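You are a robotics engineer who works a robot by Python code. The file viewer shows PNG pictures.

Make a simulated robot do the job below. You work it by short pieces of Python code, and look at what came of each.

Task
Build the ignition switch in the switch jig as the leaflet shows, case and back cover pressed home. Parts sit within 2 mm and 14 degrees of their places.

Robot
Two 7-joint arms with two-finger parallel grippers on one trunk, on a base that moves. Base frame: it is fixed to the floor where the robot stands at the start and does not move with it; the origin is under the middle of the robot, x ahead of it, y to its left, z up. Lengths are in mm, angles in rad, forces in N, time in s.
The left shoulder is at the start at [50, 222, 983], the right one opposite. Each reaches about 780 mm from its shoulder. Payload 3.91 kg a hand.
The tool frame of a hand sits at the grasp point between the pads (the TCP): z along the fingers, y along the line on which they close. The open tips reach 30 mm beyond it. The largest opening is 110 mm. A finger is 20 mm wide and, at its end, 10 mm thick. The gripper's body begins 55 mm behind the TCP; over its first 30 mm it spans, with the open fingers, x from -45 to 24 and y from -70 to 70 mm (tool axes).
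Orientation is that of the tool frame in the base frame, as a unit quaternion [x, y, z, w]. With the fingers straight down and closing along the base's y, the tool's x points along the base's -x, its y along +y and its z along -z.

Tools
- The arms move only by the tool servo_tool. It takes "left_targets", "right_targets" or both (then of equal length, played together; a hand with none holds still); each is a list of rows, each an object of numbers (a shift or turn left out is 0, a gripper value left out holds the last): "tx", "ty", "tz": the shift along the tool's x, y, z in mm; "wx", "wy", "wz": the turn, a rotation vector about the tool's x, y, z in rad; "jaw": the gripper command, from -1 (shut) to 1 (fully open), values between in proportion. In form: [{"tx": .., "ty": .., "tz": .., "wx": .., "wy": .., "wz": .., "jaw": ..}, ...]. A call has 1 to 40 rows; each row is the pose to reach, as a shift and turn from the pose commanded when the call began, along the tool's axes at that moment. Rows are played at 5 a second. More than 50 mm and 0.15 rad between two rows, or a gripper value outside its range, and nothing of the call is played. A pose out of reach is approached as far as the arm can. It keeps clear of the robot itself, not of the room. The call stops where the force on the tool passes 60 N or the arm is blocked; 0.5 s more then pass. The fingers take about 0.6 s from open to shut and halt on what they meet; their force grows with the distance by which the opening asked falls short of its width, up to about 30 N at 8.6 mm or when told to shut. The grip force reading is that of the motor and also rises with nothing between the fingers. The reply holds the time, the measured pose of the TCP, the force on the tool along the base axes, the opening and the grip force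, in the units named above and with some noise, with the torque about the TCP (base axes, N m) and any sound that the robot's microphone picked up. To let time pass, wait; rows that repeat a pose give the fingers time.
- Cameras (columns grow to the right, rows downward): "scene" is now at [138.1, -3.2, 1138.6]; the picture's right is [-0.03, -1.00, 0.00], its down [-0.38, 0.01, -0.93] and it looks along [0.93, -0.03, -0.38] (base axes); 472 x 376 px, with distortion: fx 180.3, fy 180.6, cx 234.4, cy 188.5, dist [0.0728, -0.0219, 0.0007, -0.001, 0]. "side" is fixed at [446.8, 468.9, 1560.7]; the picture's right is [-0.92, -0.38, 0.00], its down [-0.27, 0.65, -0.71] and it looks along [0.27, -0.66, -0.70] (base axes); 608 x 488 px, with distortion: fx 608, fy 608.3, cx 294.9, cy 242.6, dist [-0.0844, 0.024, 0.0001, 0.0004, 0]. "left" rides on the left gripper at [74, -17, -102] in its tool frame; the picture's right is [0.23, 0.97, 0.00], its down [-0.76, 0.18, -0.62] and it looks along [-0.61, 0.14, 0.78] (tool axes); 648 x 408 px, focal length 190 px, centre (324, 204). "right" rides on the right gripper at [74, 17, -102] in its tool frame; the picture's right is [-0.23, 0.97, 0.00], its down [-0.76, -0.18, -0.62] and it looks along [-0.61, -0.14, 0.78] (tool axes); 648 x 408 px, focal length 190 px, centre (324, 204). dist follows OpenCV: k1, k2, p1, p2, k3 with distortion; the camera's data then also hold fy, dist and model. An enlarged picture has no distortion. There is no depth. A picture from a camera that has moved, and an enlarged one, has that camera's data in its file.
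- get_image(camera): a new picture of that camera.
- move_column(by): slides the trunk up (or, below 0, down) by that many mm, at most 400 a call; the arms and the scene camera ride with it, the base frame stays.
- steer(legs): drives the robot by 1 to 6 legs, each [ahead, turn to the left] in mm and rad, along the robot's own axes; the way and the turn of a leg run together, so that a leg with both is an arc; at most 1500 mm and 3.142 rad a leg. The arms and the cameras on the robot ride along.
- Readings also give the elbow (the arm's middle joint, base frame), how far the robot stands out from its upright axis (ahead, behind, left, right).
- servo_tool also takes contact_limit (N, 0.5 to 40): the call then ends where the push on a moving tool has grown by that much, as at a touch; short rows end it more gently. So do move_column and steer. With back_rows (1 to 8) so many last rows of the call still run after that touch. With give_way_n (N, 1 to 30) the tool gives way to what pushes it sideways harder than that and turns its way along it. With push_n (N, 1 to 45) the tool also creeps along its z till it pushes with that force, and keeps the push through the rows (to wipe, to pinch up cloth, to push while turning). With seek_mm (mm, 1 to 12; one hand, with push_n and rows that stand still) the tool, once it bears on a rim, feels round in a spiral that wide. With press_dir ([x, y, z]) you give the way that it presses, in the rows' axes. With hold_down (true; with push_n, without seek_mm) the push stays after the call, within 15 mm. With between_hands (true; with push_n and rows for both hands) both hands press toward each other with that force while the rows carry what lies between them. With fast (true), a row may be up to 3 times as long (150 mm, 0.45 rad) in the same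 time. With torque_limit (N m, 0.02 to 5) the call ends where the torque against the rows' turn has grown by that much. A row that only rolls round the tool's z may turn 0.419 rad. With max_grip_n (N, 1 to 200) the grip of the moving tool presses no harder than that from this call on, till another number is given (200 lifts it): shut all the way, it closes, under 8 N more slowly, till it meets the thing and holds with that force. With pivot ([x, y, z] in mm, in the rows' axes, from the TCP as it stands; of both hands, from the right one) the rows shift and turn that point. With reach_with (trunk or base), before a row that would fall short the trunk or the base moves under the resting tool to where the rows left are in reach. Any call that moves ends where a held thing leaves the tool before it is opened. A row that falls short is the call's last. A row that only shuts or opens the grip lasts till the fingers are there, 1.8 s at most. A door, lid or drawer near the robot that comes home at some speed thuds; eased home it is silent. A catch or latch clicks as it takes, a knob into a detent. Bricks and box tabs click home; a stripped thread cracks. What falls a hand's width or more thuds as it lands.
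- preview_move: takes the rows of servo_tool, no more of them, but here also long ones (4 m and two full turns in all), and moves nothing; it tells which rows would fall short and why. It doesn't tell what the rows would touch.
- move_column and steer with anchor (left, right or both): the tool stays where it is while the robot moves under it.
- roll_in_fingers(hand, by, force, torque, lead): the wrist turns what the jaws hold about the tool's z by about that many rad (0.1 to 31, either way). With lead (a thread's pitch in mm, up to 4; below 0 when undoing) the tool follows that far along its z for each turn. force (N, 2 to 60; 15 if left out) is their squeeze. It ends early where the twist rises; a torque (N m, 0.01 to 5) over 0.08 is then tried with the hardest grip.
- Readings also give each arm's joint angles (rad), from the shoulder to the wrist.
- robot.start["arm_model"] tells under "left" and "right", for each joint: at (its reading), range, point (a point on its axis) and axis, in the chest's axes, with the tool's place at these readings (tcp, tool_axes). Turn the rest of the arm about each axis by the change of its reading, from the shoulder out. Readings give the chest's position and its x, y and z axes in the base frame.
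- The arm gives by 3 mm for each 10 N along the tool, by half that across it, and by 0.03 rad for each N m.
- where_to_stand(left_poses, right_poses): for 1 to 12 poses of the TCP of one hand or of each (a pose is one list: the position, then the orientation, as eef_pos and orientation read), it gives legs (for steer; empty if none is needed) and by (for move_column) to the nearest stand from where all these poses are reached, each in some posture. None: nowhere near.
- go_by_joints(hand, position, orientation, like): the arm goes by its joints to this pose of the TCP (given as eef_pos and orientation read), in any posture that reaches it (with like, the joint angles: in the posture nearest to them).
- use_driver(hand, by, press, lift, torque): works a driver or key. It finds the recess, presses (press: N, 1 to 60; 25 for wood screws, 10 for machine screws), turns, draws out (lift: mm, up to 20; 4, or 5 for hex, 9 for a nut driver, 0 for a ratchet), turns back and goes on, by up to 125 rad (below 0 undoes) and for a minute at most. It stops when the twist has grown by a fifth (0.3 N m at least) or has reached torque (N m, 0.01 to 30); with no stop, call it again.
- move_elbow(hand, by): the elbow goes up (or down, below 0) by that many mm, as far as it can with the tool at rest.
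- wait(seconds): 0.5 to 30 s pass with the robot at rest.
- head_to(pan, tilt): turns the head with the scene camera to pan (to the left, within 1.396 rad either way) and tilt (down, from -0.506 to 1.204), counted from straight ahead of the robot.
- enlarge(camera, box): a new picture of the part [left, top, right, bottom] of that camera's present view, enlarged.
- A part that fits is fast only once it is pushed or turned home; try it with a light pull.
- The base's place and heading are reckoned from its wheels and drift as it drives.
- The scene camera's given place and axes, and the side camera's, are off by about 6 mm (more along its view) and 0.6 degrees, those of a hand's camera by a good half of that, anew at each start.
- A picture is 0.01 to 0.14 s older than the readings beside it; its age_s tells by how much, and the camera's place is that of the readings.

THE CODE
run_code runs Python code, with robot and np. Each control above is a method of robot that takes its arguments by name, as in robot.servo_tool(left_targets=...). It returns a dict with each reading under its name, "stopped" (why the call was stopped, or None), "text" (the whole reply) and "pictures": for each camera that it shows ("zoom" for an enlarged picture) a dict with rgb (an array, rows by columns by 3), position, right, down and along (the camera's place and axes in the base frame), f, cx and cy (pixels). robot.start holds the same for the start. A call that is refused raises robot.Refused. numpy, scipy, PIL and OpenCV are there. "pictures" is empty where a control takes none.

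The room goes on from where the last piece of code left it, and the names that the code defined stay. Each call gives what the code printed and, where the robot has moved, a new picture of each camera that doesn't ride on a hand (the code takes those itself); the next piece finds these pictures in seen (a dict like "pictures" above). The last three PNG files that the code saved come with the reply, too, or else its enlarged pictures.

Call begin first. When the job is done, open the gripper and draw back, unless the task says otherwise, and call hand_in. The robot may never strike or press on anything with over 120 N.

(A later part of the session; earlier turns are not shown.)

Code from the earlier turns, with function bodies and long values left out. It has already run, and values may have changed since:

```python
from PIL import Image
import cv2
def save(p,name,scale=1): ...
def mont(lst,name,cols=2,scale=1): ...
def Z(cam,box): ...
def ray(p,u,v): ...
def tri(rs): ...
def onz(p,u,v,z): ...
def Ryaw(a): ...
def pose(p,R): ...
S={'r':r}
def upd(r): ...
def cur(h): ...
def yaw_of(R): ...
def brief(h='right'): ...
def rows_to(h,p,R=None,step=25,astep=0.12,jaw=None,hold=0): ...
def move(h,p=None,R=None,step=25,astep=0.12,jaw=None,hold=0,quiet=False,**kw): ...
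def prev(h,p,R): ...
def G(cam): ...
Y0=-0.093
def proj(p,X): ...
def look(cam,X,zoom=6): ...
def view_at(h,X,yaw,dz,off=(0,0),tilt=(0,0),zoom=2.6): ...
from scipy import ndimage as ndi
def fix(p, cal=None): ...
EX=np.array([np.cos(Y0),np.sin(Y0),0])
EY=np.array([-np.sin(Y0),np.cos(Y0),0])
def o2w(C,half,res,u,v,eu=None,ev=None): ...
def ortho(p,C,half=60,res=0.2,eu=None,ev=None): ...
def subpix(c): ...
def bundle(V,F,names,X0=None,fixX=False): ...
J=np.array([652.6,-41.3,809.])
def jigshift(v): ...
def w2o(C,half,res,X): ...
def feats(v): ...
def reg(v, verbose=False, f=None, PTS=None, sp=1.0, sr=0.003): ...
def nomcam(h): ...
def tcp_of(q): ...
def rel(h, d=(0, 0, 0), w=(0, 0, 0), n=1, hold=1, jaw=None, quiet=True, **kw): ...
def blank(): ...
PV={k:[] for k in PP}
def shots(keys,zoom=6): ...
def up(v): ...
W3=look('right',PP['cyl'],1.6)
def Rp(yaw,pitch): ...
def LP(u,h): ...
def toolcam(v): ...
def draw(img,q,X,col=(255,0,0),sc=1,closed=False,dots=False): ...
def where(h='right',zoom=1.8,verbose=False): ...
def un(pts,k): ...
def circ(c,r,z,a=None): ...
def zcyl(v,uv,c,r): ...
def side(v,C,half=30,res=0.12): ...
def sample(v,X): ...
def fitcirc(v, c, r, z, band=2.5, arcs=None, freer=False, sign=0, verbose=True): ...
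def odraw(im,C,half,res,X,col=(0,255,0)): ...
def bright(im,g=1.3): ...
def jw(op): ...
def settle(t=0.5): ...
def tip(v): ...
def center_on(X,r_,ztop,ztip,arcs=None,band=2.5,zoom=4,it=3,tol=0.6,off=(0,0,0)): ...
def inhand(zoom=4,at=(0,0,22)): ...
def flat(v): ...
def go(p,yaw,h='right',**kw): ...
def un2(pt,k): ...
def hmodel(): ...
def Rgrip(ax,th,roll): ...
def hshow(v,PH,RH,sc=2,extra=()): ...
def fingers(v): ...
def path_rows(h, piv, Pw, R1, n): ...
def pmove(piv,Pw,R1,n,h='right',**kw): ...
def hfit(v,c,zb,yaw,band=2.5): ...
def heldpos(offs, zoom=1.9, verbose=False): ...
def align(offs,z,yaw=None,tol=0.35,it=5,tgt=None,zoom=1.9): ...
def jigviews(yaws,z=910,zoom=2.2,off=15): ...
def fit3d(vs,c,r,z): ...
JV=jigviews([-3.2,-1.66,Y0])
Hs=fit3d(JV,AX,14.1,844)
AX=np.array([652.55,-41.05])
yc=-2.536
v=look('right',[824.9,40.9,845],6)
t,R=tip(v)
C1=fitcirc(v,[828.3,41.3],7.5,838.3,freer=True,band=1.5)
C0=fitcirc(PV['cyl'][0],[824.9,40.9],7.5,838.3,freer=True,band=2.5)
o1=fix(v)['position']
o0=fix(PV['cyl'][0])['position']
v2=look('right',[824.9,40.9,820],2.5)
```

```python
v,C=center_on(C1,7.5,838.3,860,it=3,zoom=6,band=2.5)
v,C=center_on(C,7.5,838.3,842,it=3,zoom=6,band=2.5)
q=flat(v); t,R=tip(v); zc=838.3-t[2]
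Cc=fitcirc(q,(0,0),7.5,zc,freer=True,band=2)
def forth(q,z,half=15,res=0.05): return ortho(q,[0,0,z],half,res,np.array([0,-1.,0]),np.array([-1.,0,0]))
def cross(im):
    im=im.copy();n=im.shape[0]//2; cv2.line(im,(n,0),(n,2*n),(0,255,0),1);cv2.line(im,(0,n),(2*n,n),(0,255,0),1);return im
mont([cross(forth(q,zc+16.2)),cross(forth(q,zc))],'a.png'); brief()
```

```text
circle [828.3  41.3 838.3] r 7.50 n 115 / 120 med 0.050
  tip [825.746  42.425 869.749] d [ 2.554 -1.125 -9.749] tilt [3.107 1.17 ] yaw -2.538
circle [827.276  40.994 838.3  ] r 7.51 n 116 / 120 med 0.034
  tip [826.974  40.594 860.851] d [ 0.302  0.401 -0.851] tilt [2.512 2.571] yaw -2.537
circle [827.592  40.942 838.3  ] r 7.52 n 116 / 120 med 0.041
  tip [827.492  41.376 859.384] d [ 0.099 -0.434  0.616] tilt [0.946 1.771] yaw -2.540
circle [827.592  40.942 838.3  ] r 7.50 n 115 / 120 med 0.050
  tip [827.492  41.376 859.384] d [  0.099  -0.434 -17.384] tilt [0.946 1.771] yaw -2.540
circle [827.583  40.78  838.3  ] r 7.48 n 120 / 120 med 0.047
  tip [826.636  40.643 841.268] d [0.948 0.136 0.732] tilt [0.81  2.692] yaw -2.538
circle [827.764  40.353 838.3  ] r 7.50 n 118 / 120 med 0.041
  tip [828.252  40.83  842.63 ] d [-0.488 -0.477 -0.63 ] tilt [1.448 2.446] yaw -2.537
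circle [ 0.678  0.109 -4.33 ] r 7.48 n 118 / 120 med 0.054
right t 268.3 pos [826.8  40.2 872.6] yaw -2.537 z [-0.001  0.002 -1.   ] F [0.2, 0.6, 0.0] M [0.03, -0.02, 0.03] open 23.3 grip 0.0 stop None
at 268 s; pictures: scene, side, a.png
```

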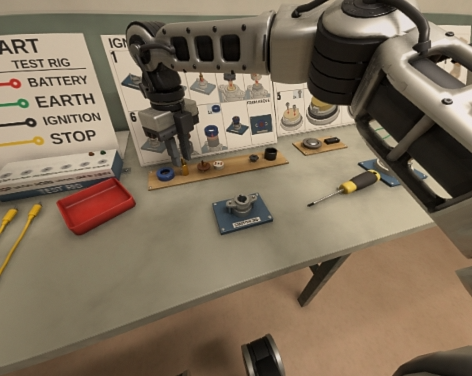

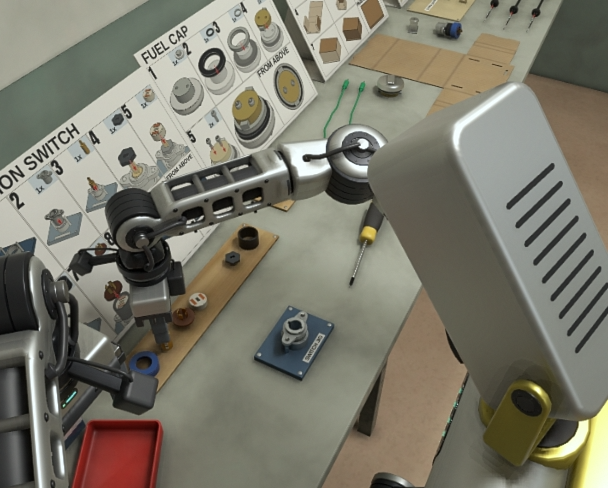

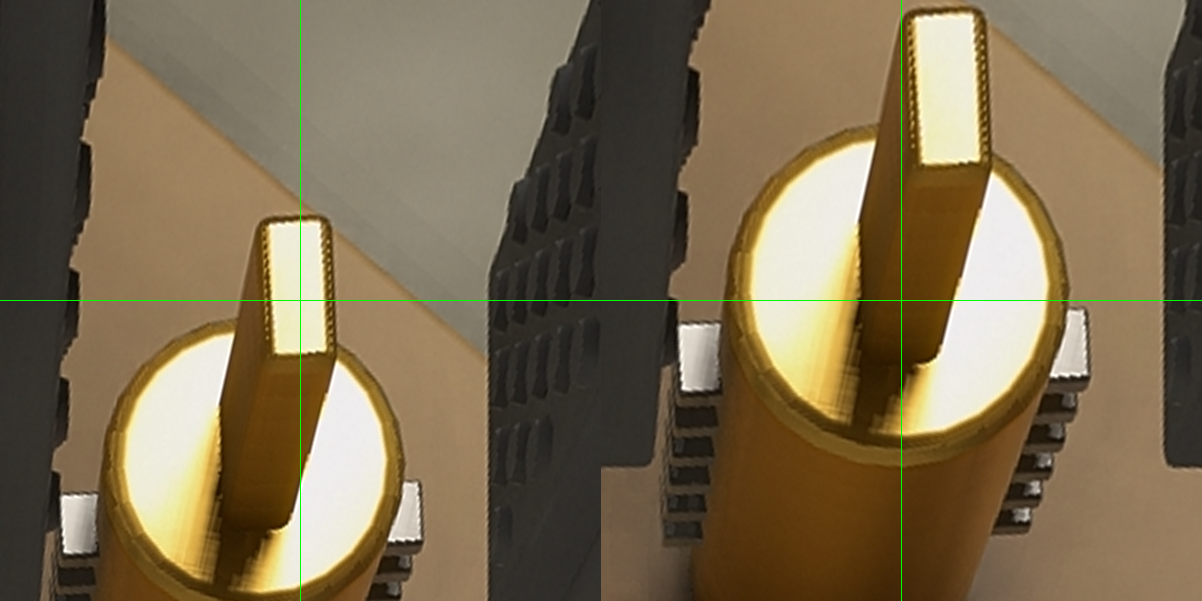

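```python
rel('right',(0,0,-1.5),w=(0,0,0.03)); rel('right',jaw=jw(14),hold=1); rel('right',jaw=jw(8),hold=1)
rel('right',jaw=-1,hold=3,max_grip_n=15); settle(); brief()
def cylfit():
    v=inhand(6,(0,0,38)); q=flat(v); C=fitcirc(q,(0,0),7.5,-3,freer=True,band=2,arcs=[(0.9,2.6),(3.7,5.4)] if 0 else [(2.0,2.9),(3.4,4.3)]); return v,q,C
va=inhand(6,(0,0,38))
rel('right',(0,0,4),n=3); settle(1); brief()
r=rel('right',(-8,0,0),(0,0,0.1),n=2); settle(1); brief()
vb=inhand(6,(0,0,38))
p,R=cur('right')
mont([va,vb,look('scene',p-[0,0,45]),look('side',p-[0,0,45])],'a.png')
```

```text
right t 272.1 pos [827.6  40.1 870.6] yaw -2.511 z [ 0.001  0.003 -1.   ] F [0.1, -0.3, 0.3] M [0.01, 0.03, -0.01] open 3.3 grip 15.6 stop None
right t 274.0 pos [827.9  40.7 875.4] yaw -2.511 z [ 0.001  0.003 -1.   ] F [0.4, 0.4, -0.6] M [-0.02, 0.02, -0.01] open 3.3 grip 15.9 stop None
right t 275.8 pos [820.2  40.3 875. ] yaw -2.411 z [ 0.001  0.003 -1.   ] F [0.8, 0.4, -1.0] M [-0.02, -0.02, 0.0] open 3.3 grip 16.0 stop None
at 276 s; pictures: scene, side, a.png
```

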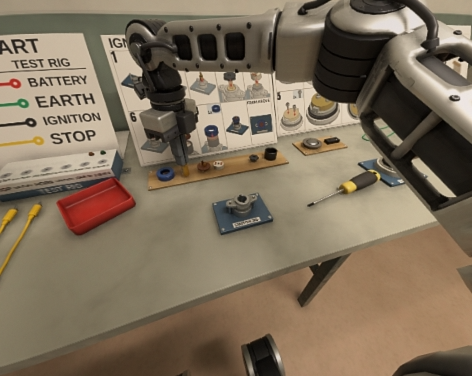

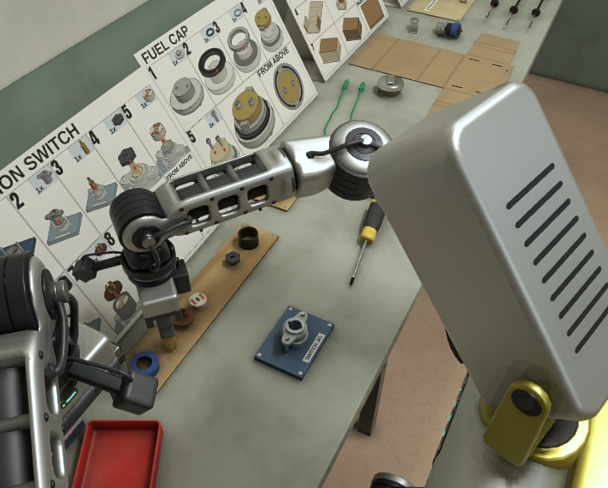

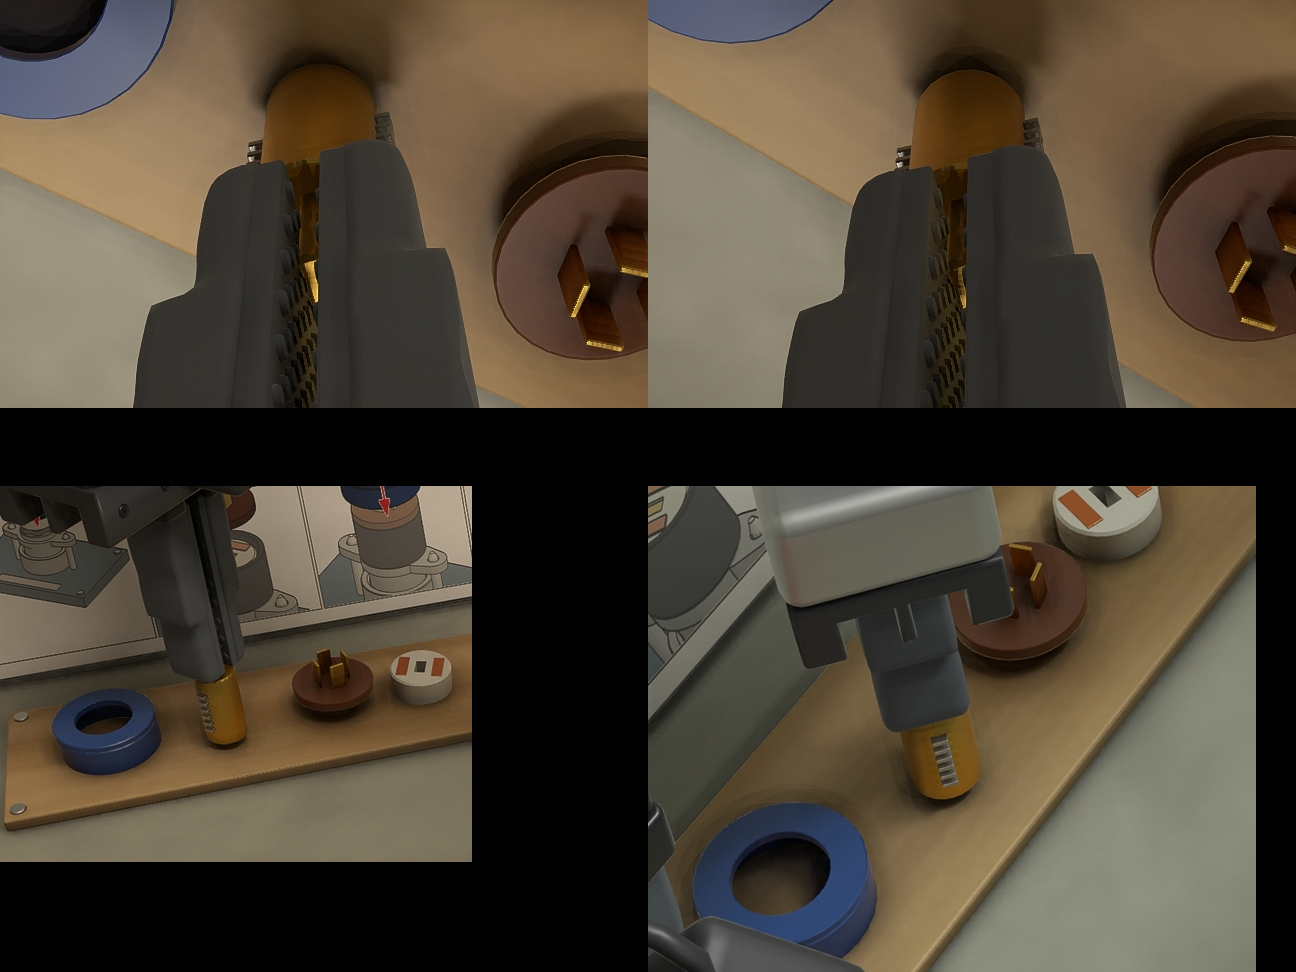

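```python
yp=Y0-np.pi/2
pmove([0,0,30],[790,30,851],Ryaw(-2.3),5)
pmove([0,0,30],[730,-30,851],Ryaw(yp),12); settle()
v=inhand(6,(0,0,50)); q=flat(v)
Cb=fitcirc(q,(0.5,0),8.3,-34.3,freer=True,band=1.5,arcs=[(np.pi-1.45,np.pi+1.25)])
im=cv2.resize(bright(v['rgb']),None,fx=1.5,fy=1.5); draw(im,q,circ(Cb,8.3,-34.3),(0,255,0),1.5)
pmove([0,0,30],[725,-35,886],Ryaw(yp),6)
pmove([0,0,30],[*AX,886],Ryaw(yp),10); settle()
oc=(Cb[0],Cb[1],-35)
X,R,q=align(oc,848,yp)
sv=look('scene',[*AX,830],5); dv=look('side',[*AX,830],5)
Image.fromarray(im).save('a.png'); mont([ortho(sv,J,65,0.25),ortho(dv,J,65,0.25),bright(inhand(5,(0,0,60))['rgb']),sv],'b.png')
```

```text
right t 277.2 pos [789.3  29.8 881.9] yaw -2.297 z [ 0.002 -0.004 -1.   ] F [0.2, 0.4, -0.8] M [0.01, -0.01, 0.01] open 3.3 grip 15.3 stop None
    ["right joints allow a turn about the tool's z of: [3.142, -3.142]"]
right t 280.0 pos [730.  -30.2 880.5] yaw -1.664 z [-0.003  0.    -1.   ] F [0.0, 0.7, -1.2] M [0.0, 0.04, 0.02] open 3.3 grip 15.6 stop None
    ["right joints allow a turn about the tool's z of: [3.84, -2.618]"]
circle [  0.422   0.202 -34.3  ] r 8.57 n 68 / 68 med 0.041
right t 282.2 pos [725.5 -34.9 915.7] yaw -1.663 z [-0.003  0.    -1.   ] F [0.3, 0.1, -0.8] M [0.01, 0.02, 0.01] open 3.3 grip 15.9 stop None
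    ["right joints allow a turn about the tool's z of: [3.84, -2.618]"]
right t 284.5 pos [652.5 -41.2 917.5] yaw -1.666 z [-0.001  0.001 -1.   ] F [0.4, -0.6, -1.0] M [0.02, 0.0, 0.01] open 3.3 grip 15.8 stop None
    ["right joints allow a turn about the tool's z of: [3.665, -2.793]"]
held [653.468 -41.274 851.023] err [ 0.918 -0.224] tilt [-0.179  0.043] yaw -1.6651 n 5
held [652.418 -41.343 847.99 ] err [-0.132 -0.293] tilt [-1.59 -0.68] yaw -1.6637 n 5
at 286 s; pictures: scene, side, a.png, b.png
```

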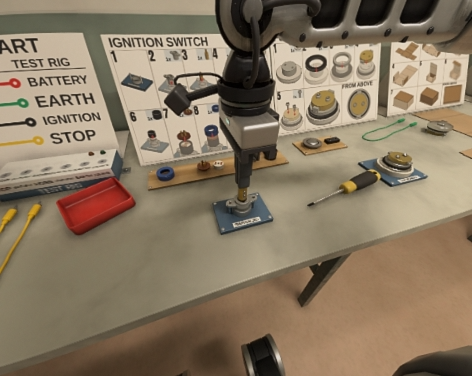

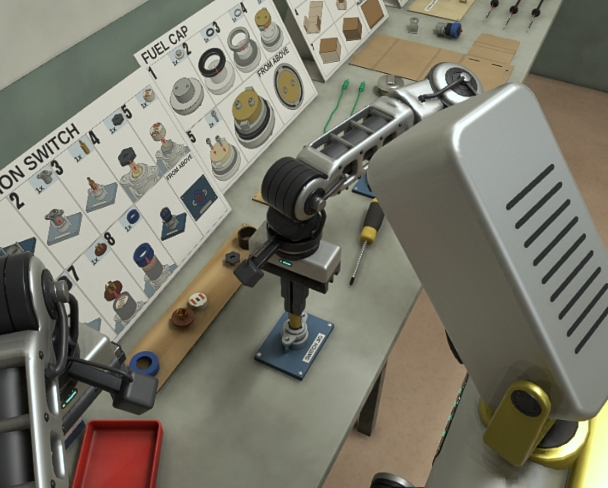

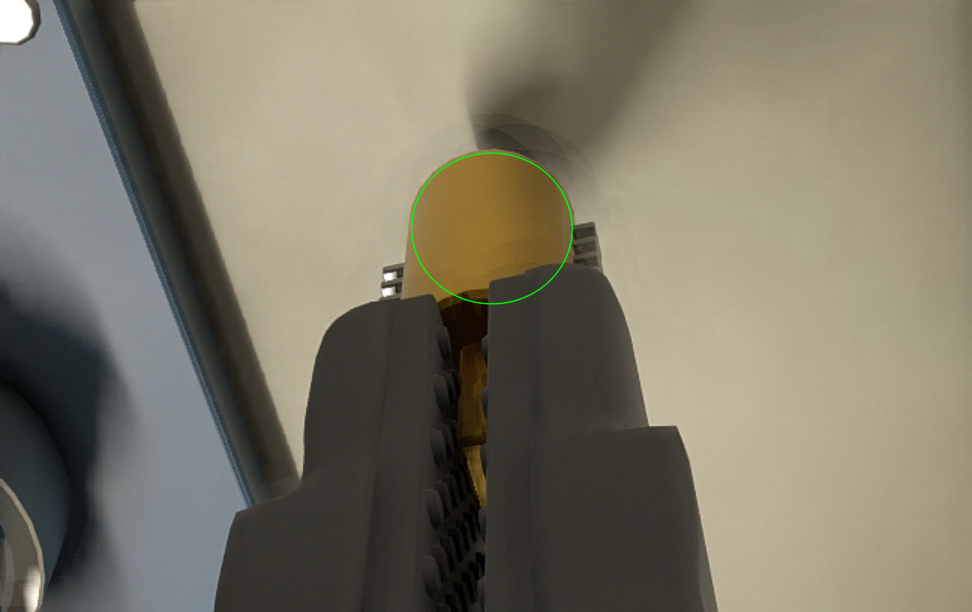

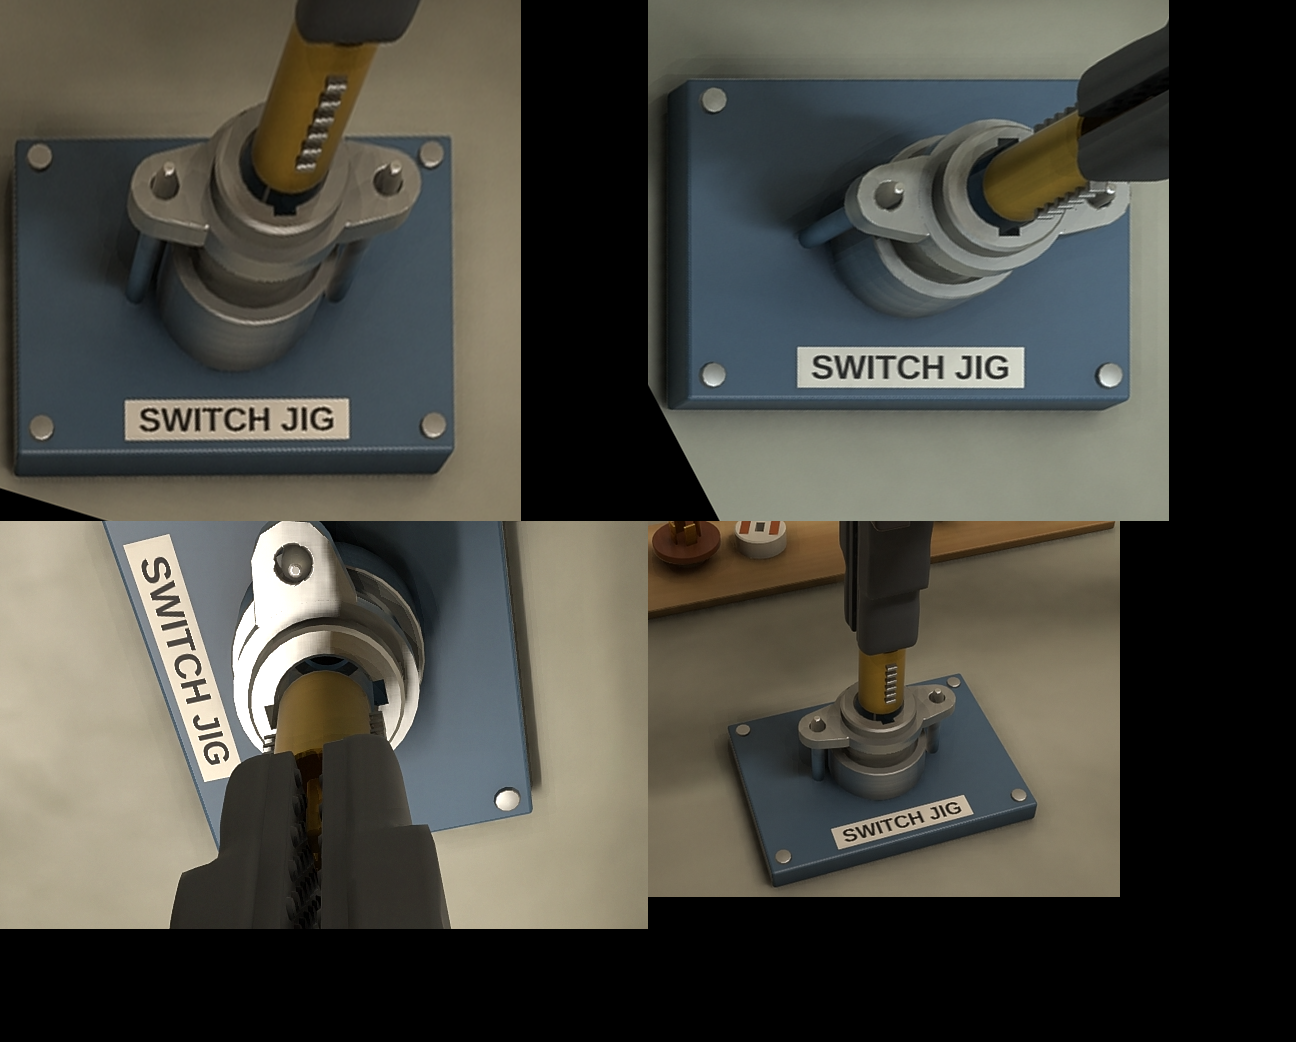

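```python
OFFC={'scene':(291-260)*0.25*EX-(260-236)*0.25*EY,'side':(237-260)*0.25*EX+(263-260)*0.25*EY}
def regfix(cam,zoom=5,at=830):
    v=look(cam,[*AX,at],zoom); v['position']=v['position']+OFFC[cam]; return reg(v,True,sp=6,sr=0.01)
r=rel('right',(0,0,-12),n=12,hold=0,contact_limit=3.5,quiet=False); settle(); brief()
X,R,q=heldpos(oc)
if not r['stopped']:
    r=rel('right',(0,0,-27),n=20,hold=0,contact_limit=4,quiet=False); settle(); brief()
    X,R,q=heldpos(oc)
sv=regfix('scene',6);dv=regfix('side',6)
mont([bright(inhand(5,(0,0,40))['rgb']),sv,dv],'b.png')
```

```text
right t 289.1 pos [650.7 -41.8 901.7] yaw -1.663 z [ 0.001  0.001 -1.   ] F [0.3, -0.4, -0.5] M [0.0, 0.02, 0.02] open 3.3 grip 15.4 stop None
    ["right joints allow a turn about the tool's z of: [3.665, -2.793]"]
right t 289.6 pos [650.7 -41.8 901.6] yaw -1.663 z [ 0.001  0.001 -1.   ] F [-0.4, 0.2, -0.5] M [0.01, 0.03, -0.01] open 3.3 grip 15.9 stop None
held [652.197 -41.714 836.099] err [-0.353 -0.664] tilt [0.898 0.1  ] yaw -1.6647 n 5
right t 294.1 pos [651.1 -40.6 878.8] yaw -1.663 z [ 0.001  0.001 -1.   ] F [0.0, 0.1, -0.2] M [-0.01, 0.02, -0.01] open 3.3 grip 15.8 stop stopped in row 20 (right hand): the force on the tool changed by as much as was asked; the commanded pose now lies on the row's line, as far along as the tool got
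    ["right joints allow a turn about the tool's z of: [3.665, -2.793]", "stopped in row 20 (right hand): the force on the tool changed by as much as was asked; the commanded pose now lies on the row's line, as far along as the tool got"]
right t 294.6 pos [651.1 -40.6 878.8] yaw -1.663 z [ 0.  0. -1.] F [0.3, 0.5, 0.4] M [0.0, 0.0, 0.04] open 3.3 grip 15.8 stop None
held [652.046 -41.123 813.434] err [-0.504 -0.073] tilt [ 0.36  -0.228] yaw -1.6634 n 5
reg n 4 d [ 1.029 -0.305 -0.852] [ 5.183 -1.805 -5.513] rms px 0.14
reg n 4 d [  2.572  -7.871 -11.902] [ 1.063 -4.063 -3.93 ] rms px 0.12
at 295 s; pictures: scene, side, b.png
```

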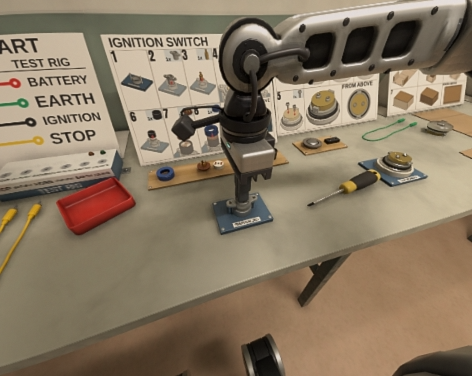

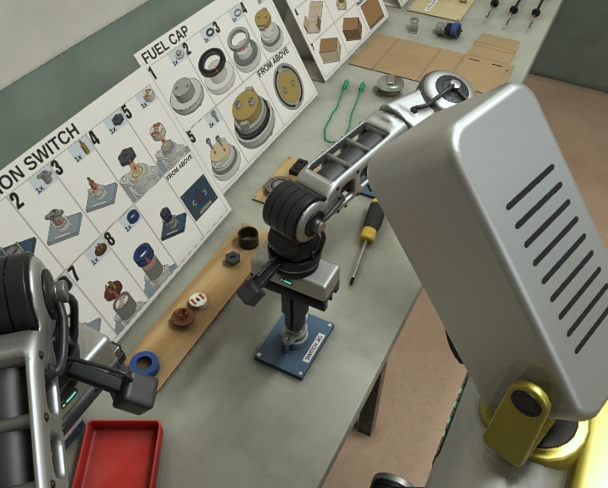

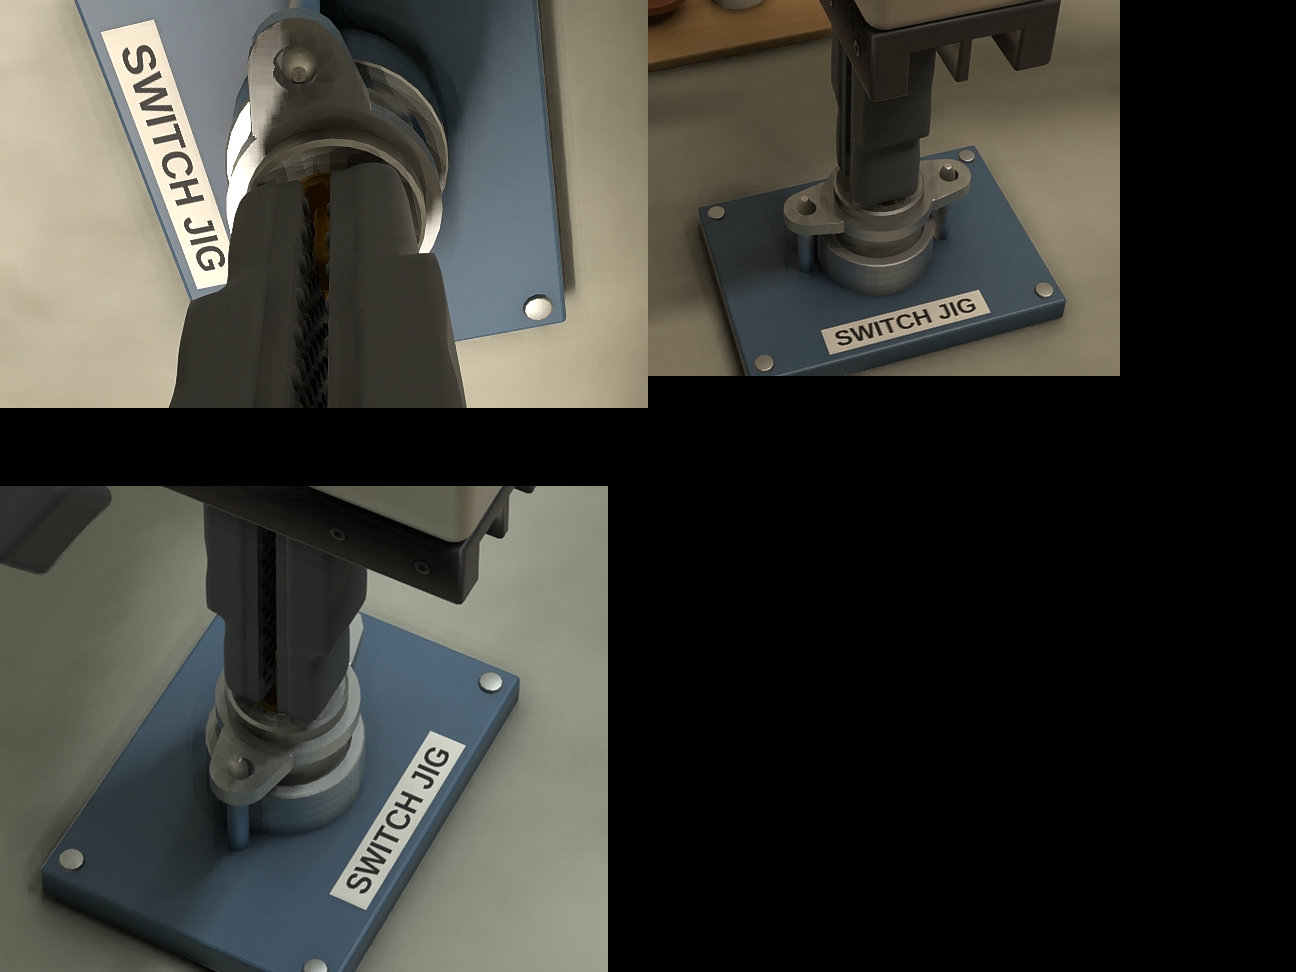

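```python
rel('right',jaw=jw(10),hold=2); rel('right',jaw=jw(40),hold=2)
rel('right',(0,0,40),n=5)
JV=jigviews([-3.2,-1.66,Y0],z=915)
Cs=fit3d(JV,AX,7.5,844.6)
Hs=fit3d(JV,AX,14.1,844.6)
mont([cross(bright(ortho(v,[*AX,z],12,0.05))) for z in(Cs[2],Cs[2]+16.2) for v in JV],'a.png',cols=3)
```

```text
reg n 6 d [-0.333  0.43   1.111] [0.382 2.382 0.161] rms px 0.24
reg n 6 d [-0.11   0.603 -0.164] [ 0.918 -0.039  0.434] rms px 0.18
reg n 6 d [-0.119  0.104 -0.083] [ 0.496 -0.024  0.133] rms px 0.06
circle [651.215 -42.011 844.6  ] r 7.57 n 120 / 120 med 0.147
circle [651.725 -41.619 844.6  ] r 7.64 n 118 / 120 med 0.054
circle [652.145 -41.214 844.6  ] r 7.71 n 120 / 120 med 0.070
3d [651.731 -41.548 845.212] [0.61, 0.15, 0.48]
circle [652.097 -41.661 844.6  ] r 14.12 n 120 / 120 med 0.028
circle [652.359 -41.575 844.6  ] r 14.11 n 120 / 120 med 0.029
circle [652.326 -41.376 844.6  ] r 14.09 n 120 / 120 med 0.020
3d [652.271 -41.527 844.712] [0.2, 0.1, 0.17]
at 309 s; pictures: scene, side, a.png
```

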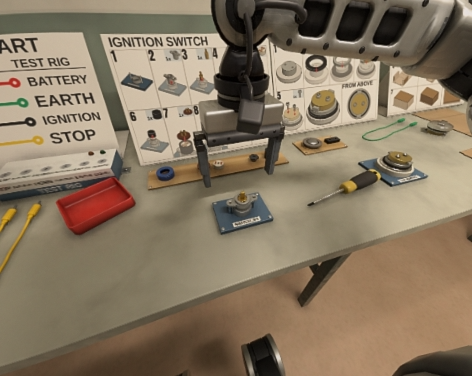

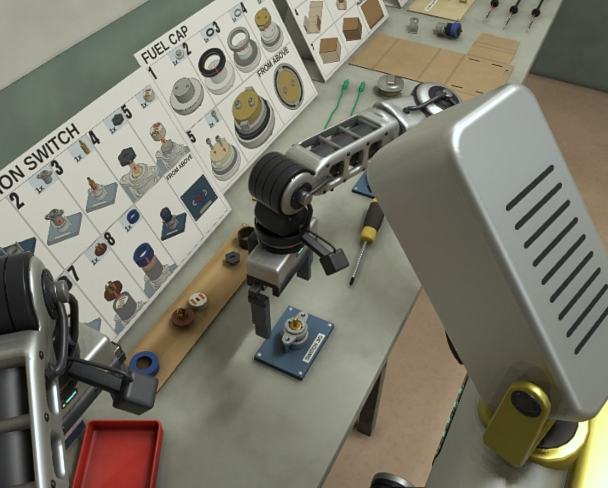

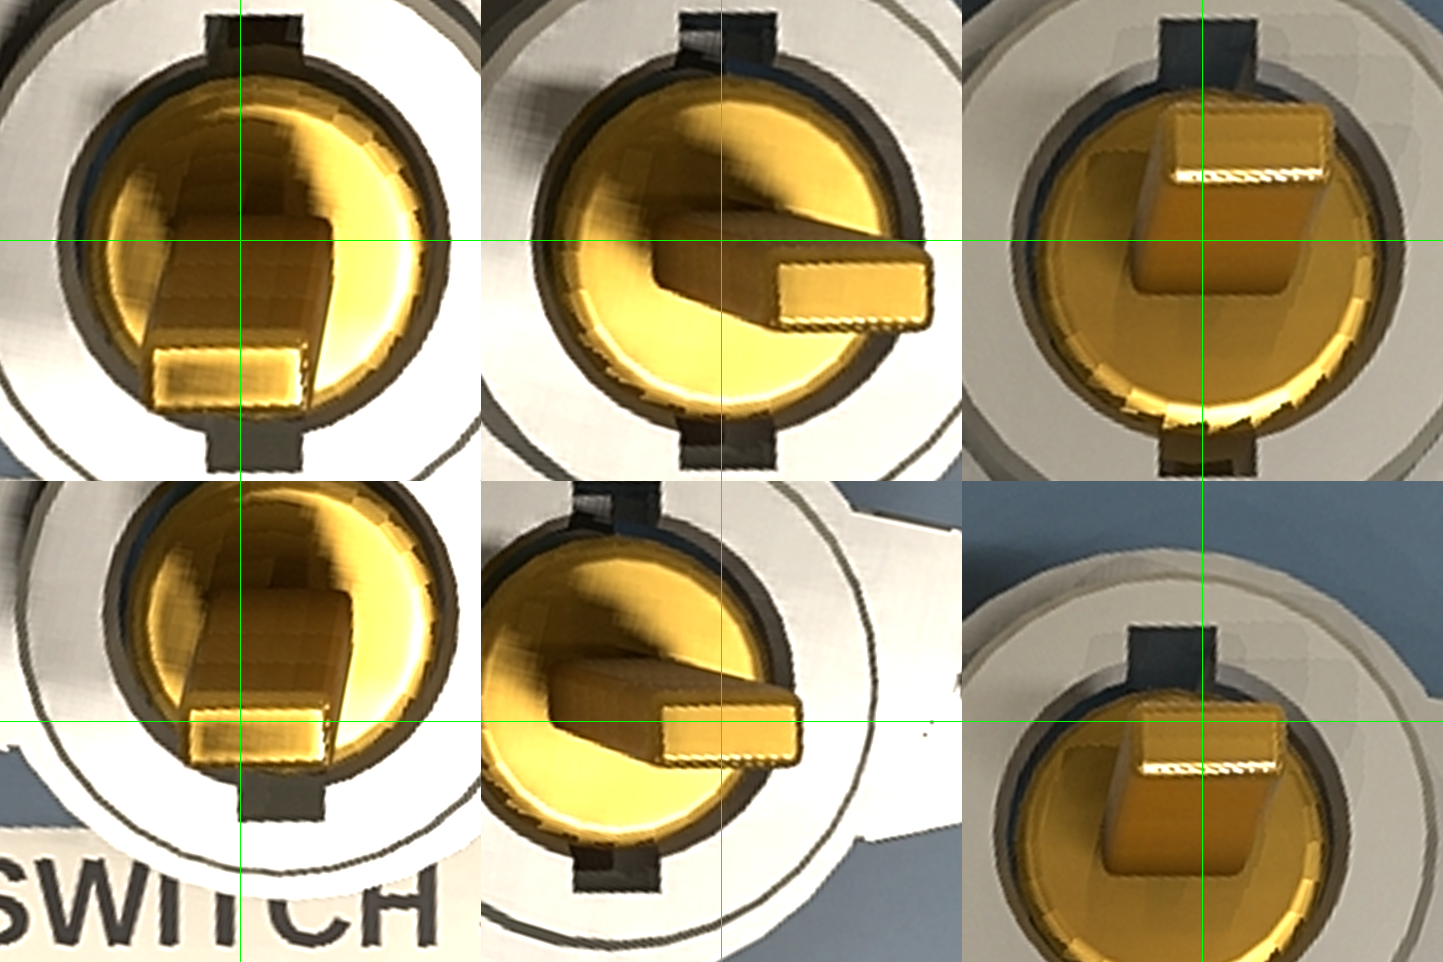

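```python
TG=np.array([651.77,-41.58])
ys=Y0-np.radians(121.3)
move('right',[750,-110,915],Ryaw(-1.2),quiet=True,jaw=jw(38))
go(np.array([812.5,-153,872]),ys)
def starpts(c,yaw,z):
    a=np.linspace(0,2*np.pi,121); r=12.7+1.1*np.cos(6*a)
    return np.stack([c[0]+r*np.cos(a+yaw),c[1]+r*np.sin(a+yaw),np.full(len(a),z)],1)
v=inhand(5,(0,0,53)); t,R=tip(v); q=flat(v); print(t)
Image.fromarray(cross(bright(forth(q,818.8-t[2],20,0.05),1.8))).save('a.png')
```

```text
right t 315.4 pos [ 813.3 -152.9  872. ] yaw -2.213 z [ 0.002 -0.004 -1.   ] F [-0.3, 0.1, 0.5] M [0.0, 0.02, -0.01] open 38.3 grip 0.1 stop None
[ 814.207 -153.522  841.873]
at 315 s; pictures: scene, side, a.png
```

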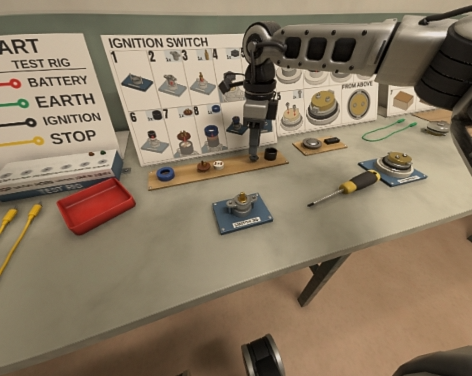

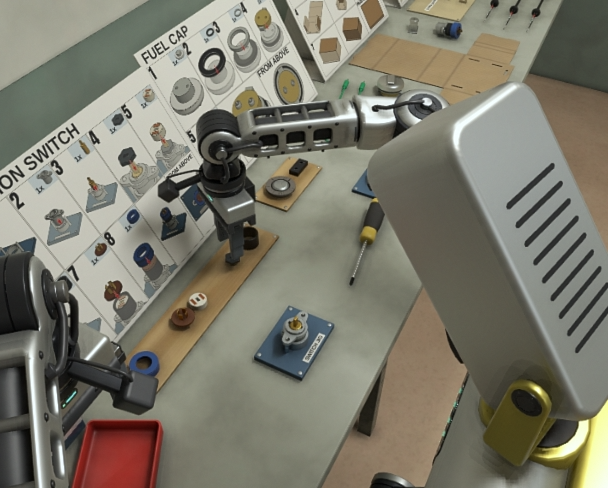

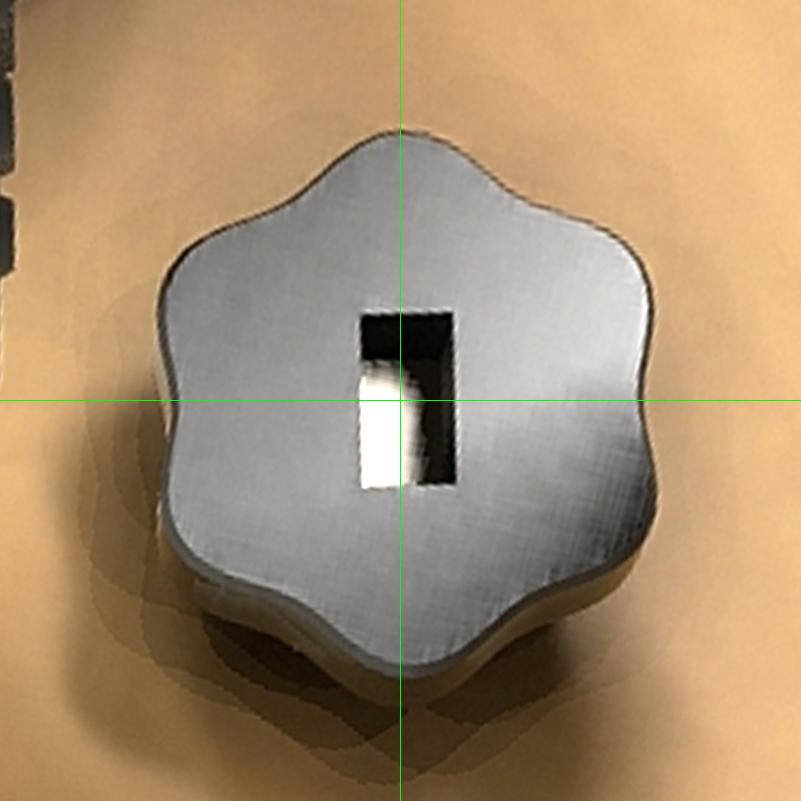

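```python
def fitrect(v,c,yaw,L,W,z,band=1.5,verbose=True):
    # rectangle L (along yaw) by W in the plane z, by the strength of its edges
    def pts(x):
        e=np.array([np.cos(x[2]),np.sin(x[2])]);n=np.array([-e[1],e[0]]);P=[];N=[]
        for s in(1,-1):
            for t in np.linspace(-.4,.4,13): P.append(x[:2]+t*x[3]*e+s*x[4]/2*n);N.append(s*n)
            for t in np.linspace(-.35,.35,7): P.append(x[:2]+s*x[3]/2*e+t*x[4]*n);N.append(s*e)
        return np.array(P),np.array(N)
    hf=max(L,W)/2+band+2; rs=0.04; O=ortho(v,[c[0],c[1],z],hf,rs,np.array([1.,0,0]),np.array([0,1.,0])).astype(float)
    g=np.log(O+15); gx=ndi.gaussian_filter(g,(2.5,2.5,0),order=(0,1,0));gy=ndi.gaussian_filter(g,(2.5,2.5,0),order=(1,0,0))
    def score(x):
        P,N=pts(x); uv=(P-np.array(c[:2])+hf)/rs
        d=[ndi.map_coordinates(gx[...,k_],[uv[:,1],uv[:,0]],order=1)*N[:,0]+ndi.map_coordinates(gy[...,k_],[uv[:,1],uv[:,0]],order=1)*N[:,1] for k_ in range(3)]
        return np.sqrt(np.linalg.norm(d,axis=0)).mean()
    best=max(((score(np.array([c[0]+dx,c[1]+dy,yaw,L,W])),dx,dy) for dx in np.arange(-band,band+.01,0.12) for dy in np.arange(-band,band+.01,0.12)))
    from scipy.optimize import minimize
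    x0=np.array([c[0]+best[1],c[1]+best[2],yaw,L,W]); sim=np.vstack([x0,x0+np.diag([.1,.1,.02,.1,.1])])
    s=minimize(lambda x:-score(x)+0.02*((x[3]-L)**2+(x[4]-W)**2),x0,method='Nelder-Mead',options=dict(initial_simplex=sim,xatol=1e-3,fatol=1e-6))
    if verbose: print('rect',s.x,'score %.3f'%-s.fun)
    return s.x
def rectpts(x,z):
    e=np.array([np.cos(x[2]),np.sin(x[2]),0]);n=np.array([-e[1],e[0],0]);c=np.array([x[0],x[1],z])
    return np.array([c+a*x[3]/2*e+b*x[4]/2*n for a,b in((1,1),(1,-1),(-1,-1),(-1,1),(1,1))])
def f2w(d): 
    R=cur('right')[1]; return R@(np.array(d,float)*[-1,1,-1])
x=fitrect(q,(0,-0.4),0,8.7,4.7,818.8-t[2])
rel('right',f2w([x[0],x[1],0])*[1,1,0]+[0,0,811.3-t[2]],n=10,contact_limit=4); settle()
v=inhand(6,(0,0,23)); t,R=tip(v); q=flat(v); print(t,cur('right')[0])
x=fitrect(q,(0,0),0,8.7,4.7,818.8-t[2],band=2)
Image.fromarray(cross(bright(forth(q,818.8-t[2],20,0.05),1.8))).save('a.png')
```

```text
rect [ 0.029 -0.357  0.012  8.521  4.64 ] score 0.517
[ 815.04  -153.379  812.317] [ 813.8 -152.5  842.7]
rect [ 0.29  -0.015  0.017  8.619  4.691] score 0.534
at 318 s; pictures: scene, side, a.png
```

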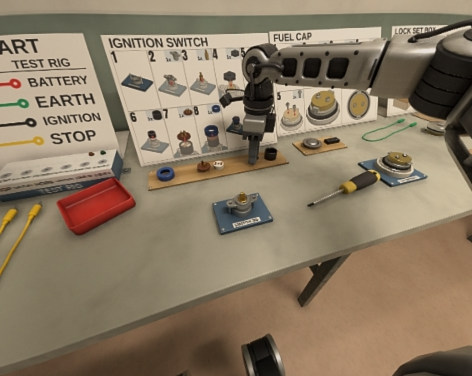

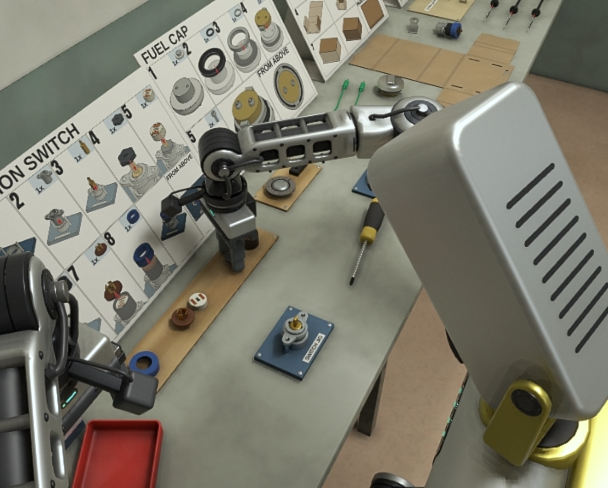

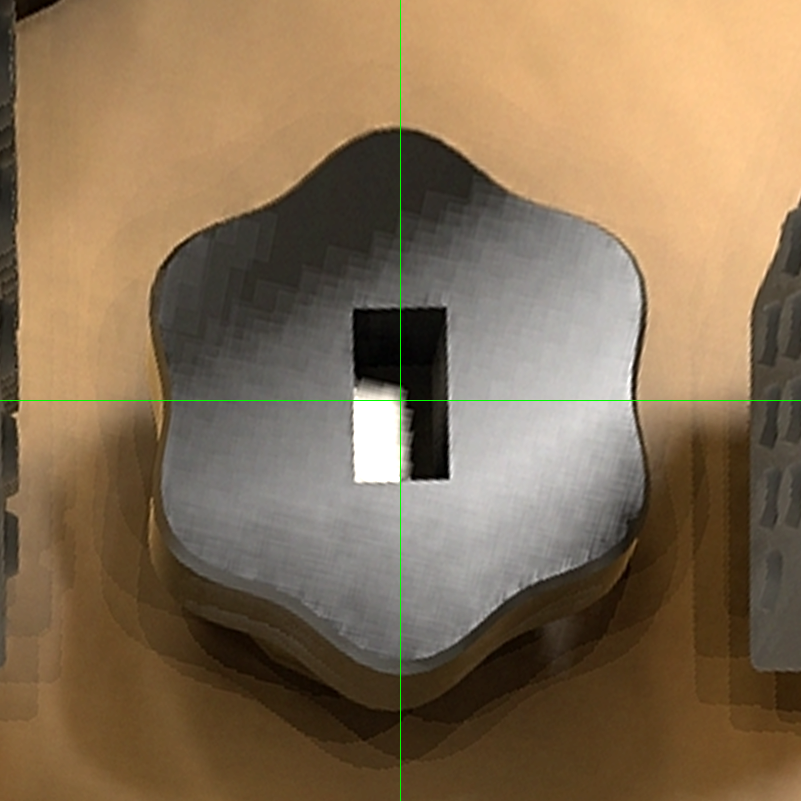

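```python
rel('right',(0,0,-1.5)); settle()
v=inhand(6,(0,0,23)); t,R=tip(v); zs_=818.8-0.5*(t[2]+cur('right')[0][2]-30); print('star top above tips',zs_)
rel('right',jaw=jw(30),hold=1)
for f_ in (5,12):
    rel('right',jaw=-1,hold=3,max_grip_n=f_); settle(); print(f_,S['r']['right_opening'],S['r']['right_gripper_force'],S['r']['right_wrist_force'])
va=inhand(6,(0,0,23)); x=fitrect(flat(va),(0,0),0,8.6,4.7,zs_)
rel('right',(0,0,2.5),n=3); settle(2); brief()
vb=inhand(6,(0,0,23)); x=fitrect(flat(vb),(0,0),0,8.6,4.7,zs_)
p,R=cur('right')
mont([bright(va['rgb']),bright(vb['rgb']),look('scene',p-[0,0,30]),look('side',p-[0,0,30])],'a.png')
```

```text
star top above tips 8.08435907573653
5 26.2 6.6 [-0.3, -0.3, 1.0]
12 26.3 10.8 [-0.2, -0.2, 0.9]
rect [0.272 0.31  0.015 8.594 4.672] score 0.526
right t 326.1 pos [ 812.1 -153.1  843.8] yaw -2.213 z [ 0.002 -0.004 -1.   ] F [-0.3, 0.3, 0.0] M [-0.03, 0.01, 0.0] open 26.3 grip 11.4 stop None
rect [0.269 0.309 0.016 8.567 4.672] score 0.548
at 326 s; pictures: scene, side, a.png
```

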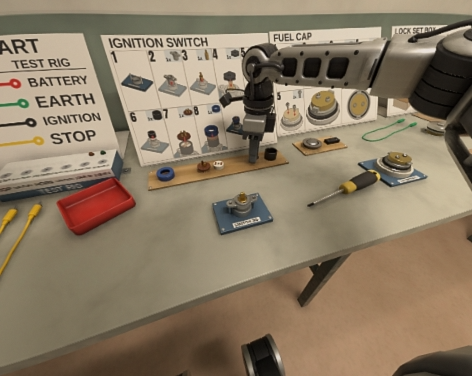

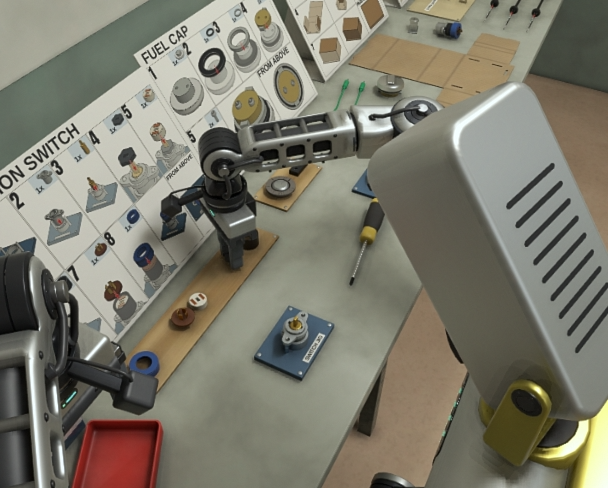

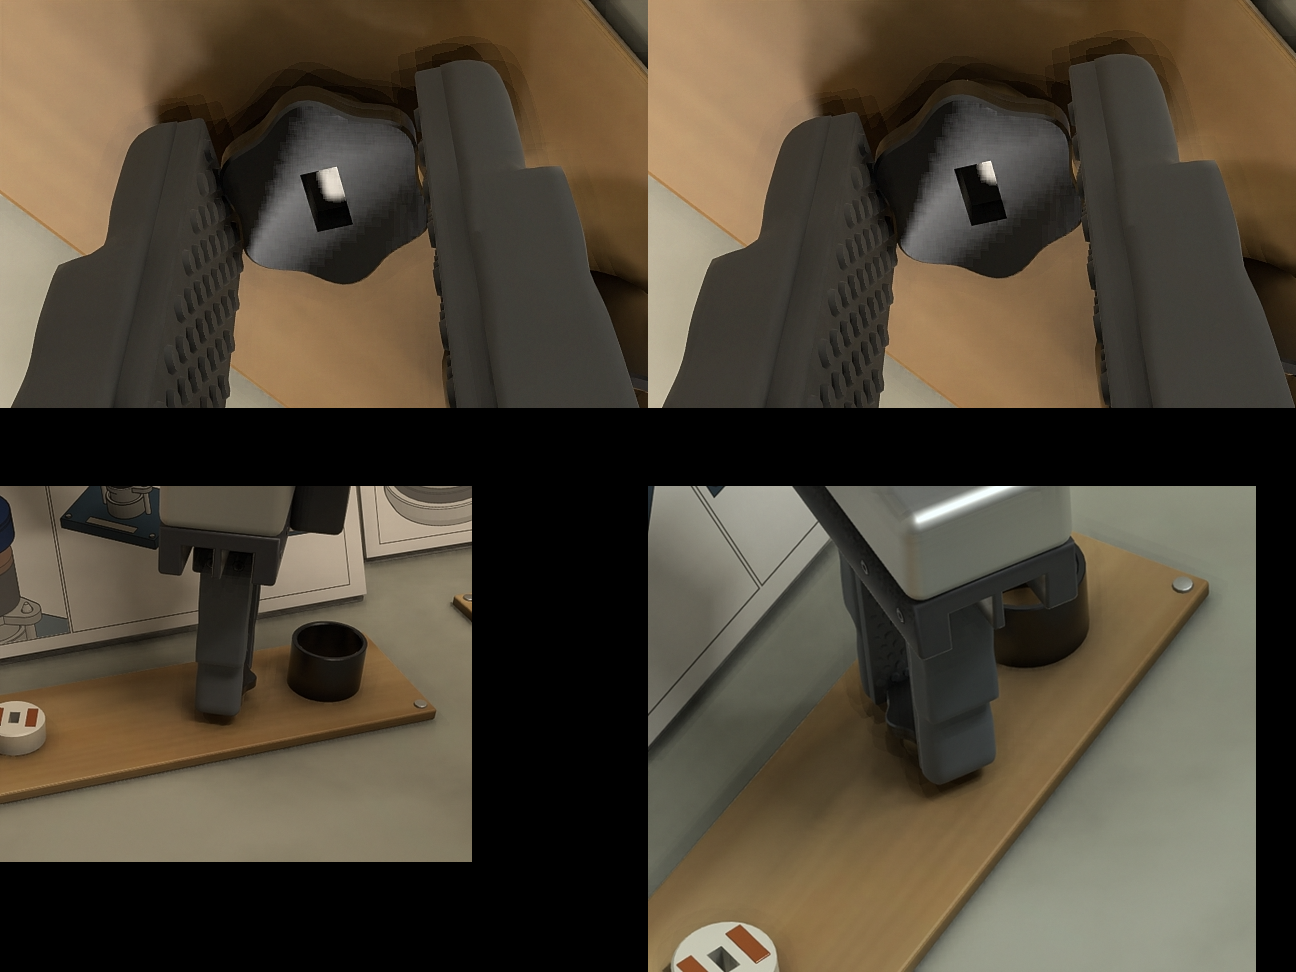

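```python
rel('right',(0,0,6),n=3)
yp=Y0-np.pi/2-x[2]
pmove([0,0,30],[735,-70,822],Ryaw(yp),14)
pmove([0,0,30],[715,-50,867],Ryaw(yp),7)
pmove([0,0,30],[*TG,867],Ryaw(yp),9); settle()
vb=inhand(6,(0,0,23)); x=fitrect(flat(vb),(0,0),0,8.6,4.7,zs_)
os_=(x[0],x[1],zs_-4.9)
X,R,q=align(os_,863.3,yp,tgt=TG,tol=0.3,it=6)
sv=regfix('scene',6,850);dv=regfix('side',6,850)
mont([bright(inhand(6,(0,0,26))['rgb'],1.6),sv,dv],'b.png')
```

```text
right t 330.2 pos [735.1 -69.4 852. ] yaw -1.681 z [ 0.001 -0.004 -1.   ] F [0.9, 0.8, -0.6] M [0.0, 0.05, -0.03] open 26.3 grip 11.3 stop None
    ["right joints allow a turn about the tool's z of: [3.84, -2.443]"]
right t 331.9 pos [715.  -51.9 897.9] yaw -1.676 z [ 0.001 -0.004 -1.   ] F [0.1, -0.1, -0.2] M [0.0, 0.02, -0.01] open 26.3 grip 11.2 stop None
    ["right joints allow a turn about the tool's z of: [3.84, -2.618]"]
right t 334.0 pos [652.7 -39.5 896.8] yaw -1.684 z [-0.001  0.007 -1.   ] F [0.7, 0.8, -0.7] M [0.01, -0.03, -0.03] open 26.3 grip 11.6 stop None
    ["right joints allow a turn about the tool's z of: [3.665, -2.793]"]
rect [0.262 0.311 0.014 8.566 4.674] score 0.527
held [653.31  -40.123 869.514] err [0.76  0.927] tilt [-1.466  7.885] yaw -1.6838 n 3
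held [652.283 -41.137 864.308] err [-0.267 -0.087] tilt [-1.369  7.016] yaw -1.6768 n 3
held [650.924 -41.648 863.169] err [-1.626 -0.598] tilt [-0.912  7.246] yaw -1.6762 n 3
held [651.997 -41.934 863.616] err [-0.553 -0.884] tilt [-0.675  5.105] yaw -1.6776 n 3
held [652.085 -41.066 863.009] err [-0.465 -0.016] tilt [0.953 6.543] yaw -1.6742 n 3
held [651.727 -42.161 862.481] err [-0.823 -1.111] tilt [-1.529  6.164] yaw -1.6845 n 3
reg n 2 d [ 1.483 -0.523 -1.48 ] [ 4.47  -1.2   -4.845] rms px 0.09
reg n 4 d [  2.287  -7.676 -12.921] [ 0.447 -5.003 -4.482] rms px 0.13
at 340 s; pictures: scene, side, b.png
```

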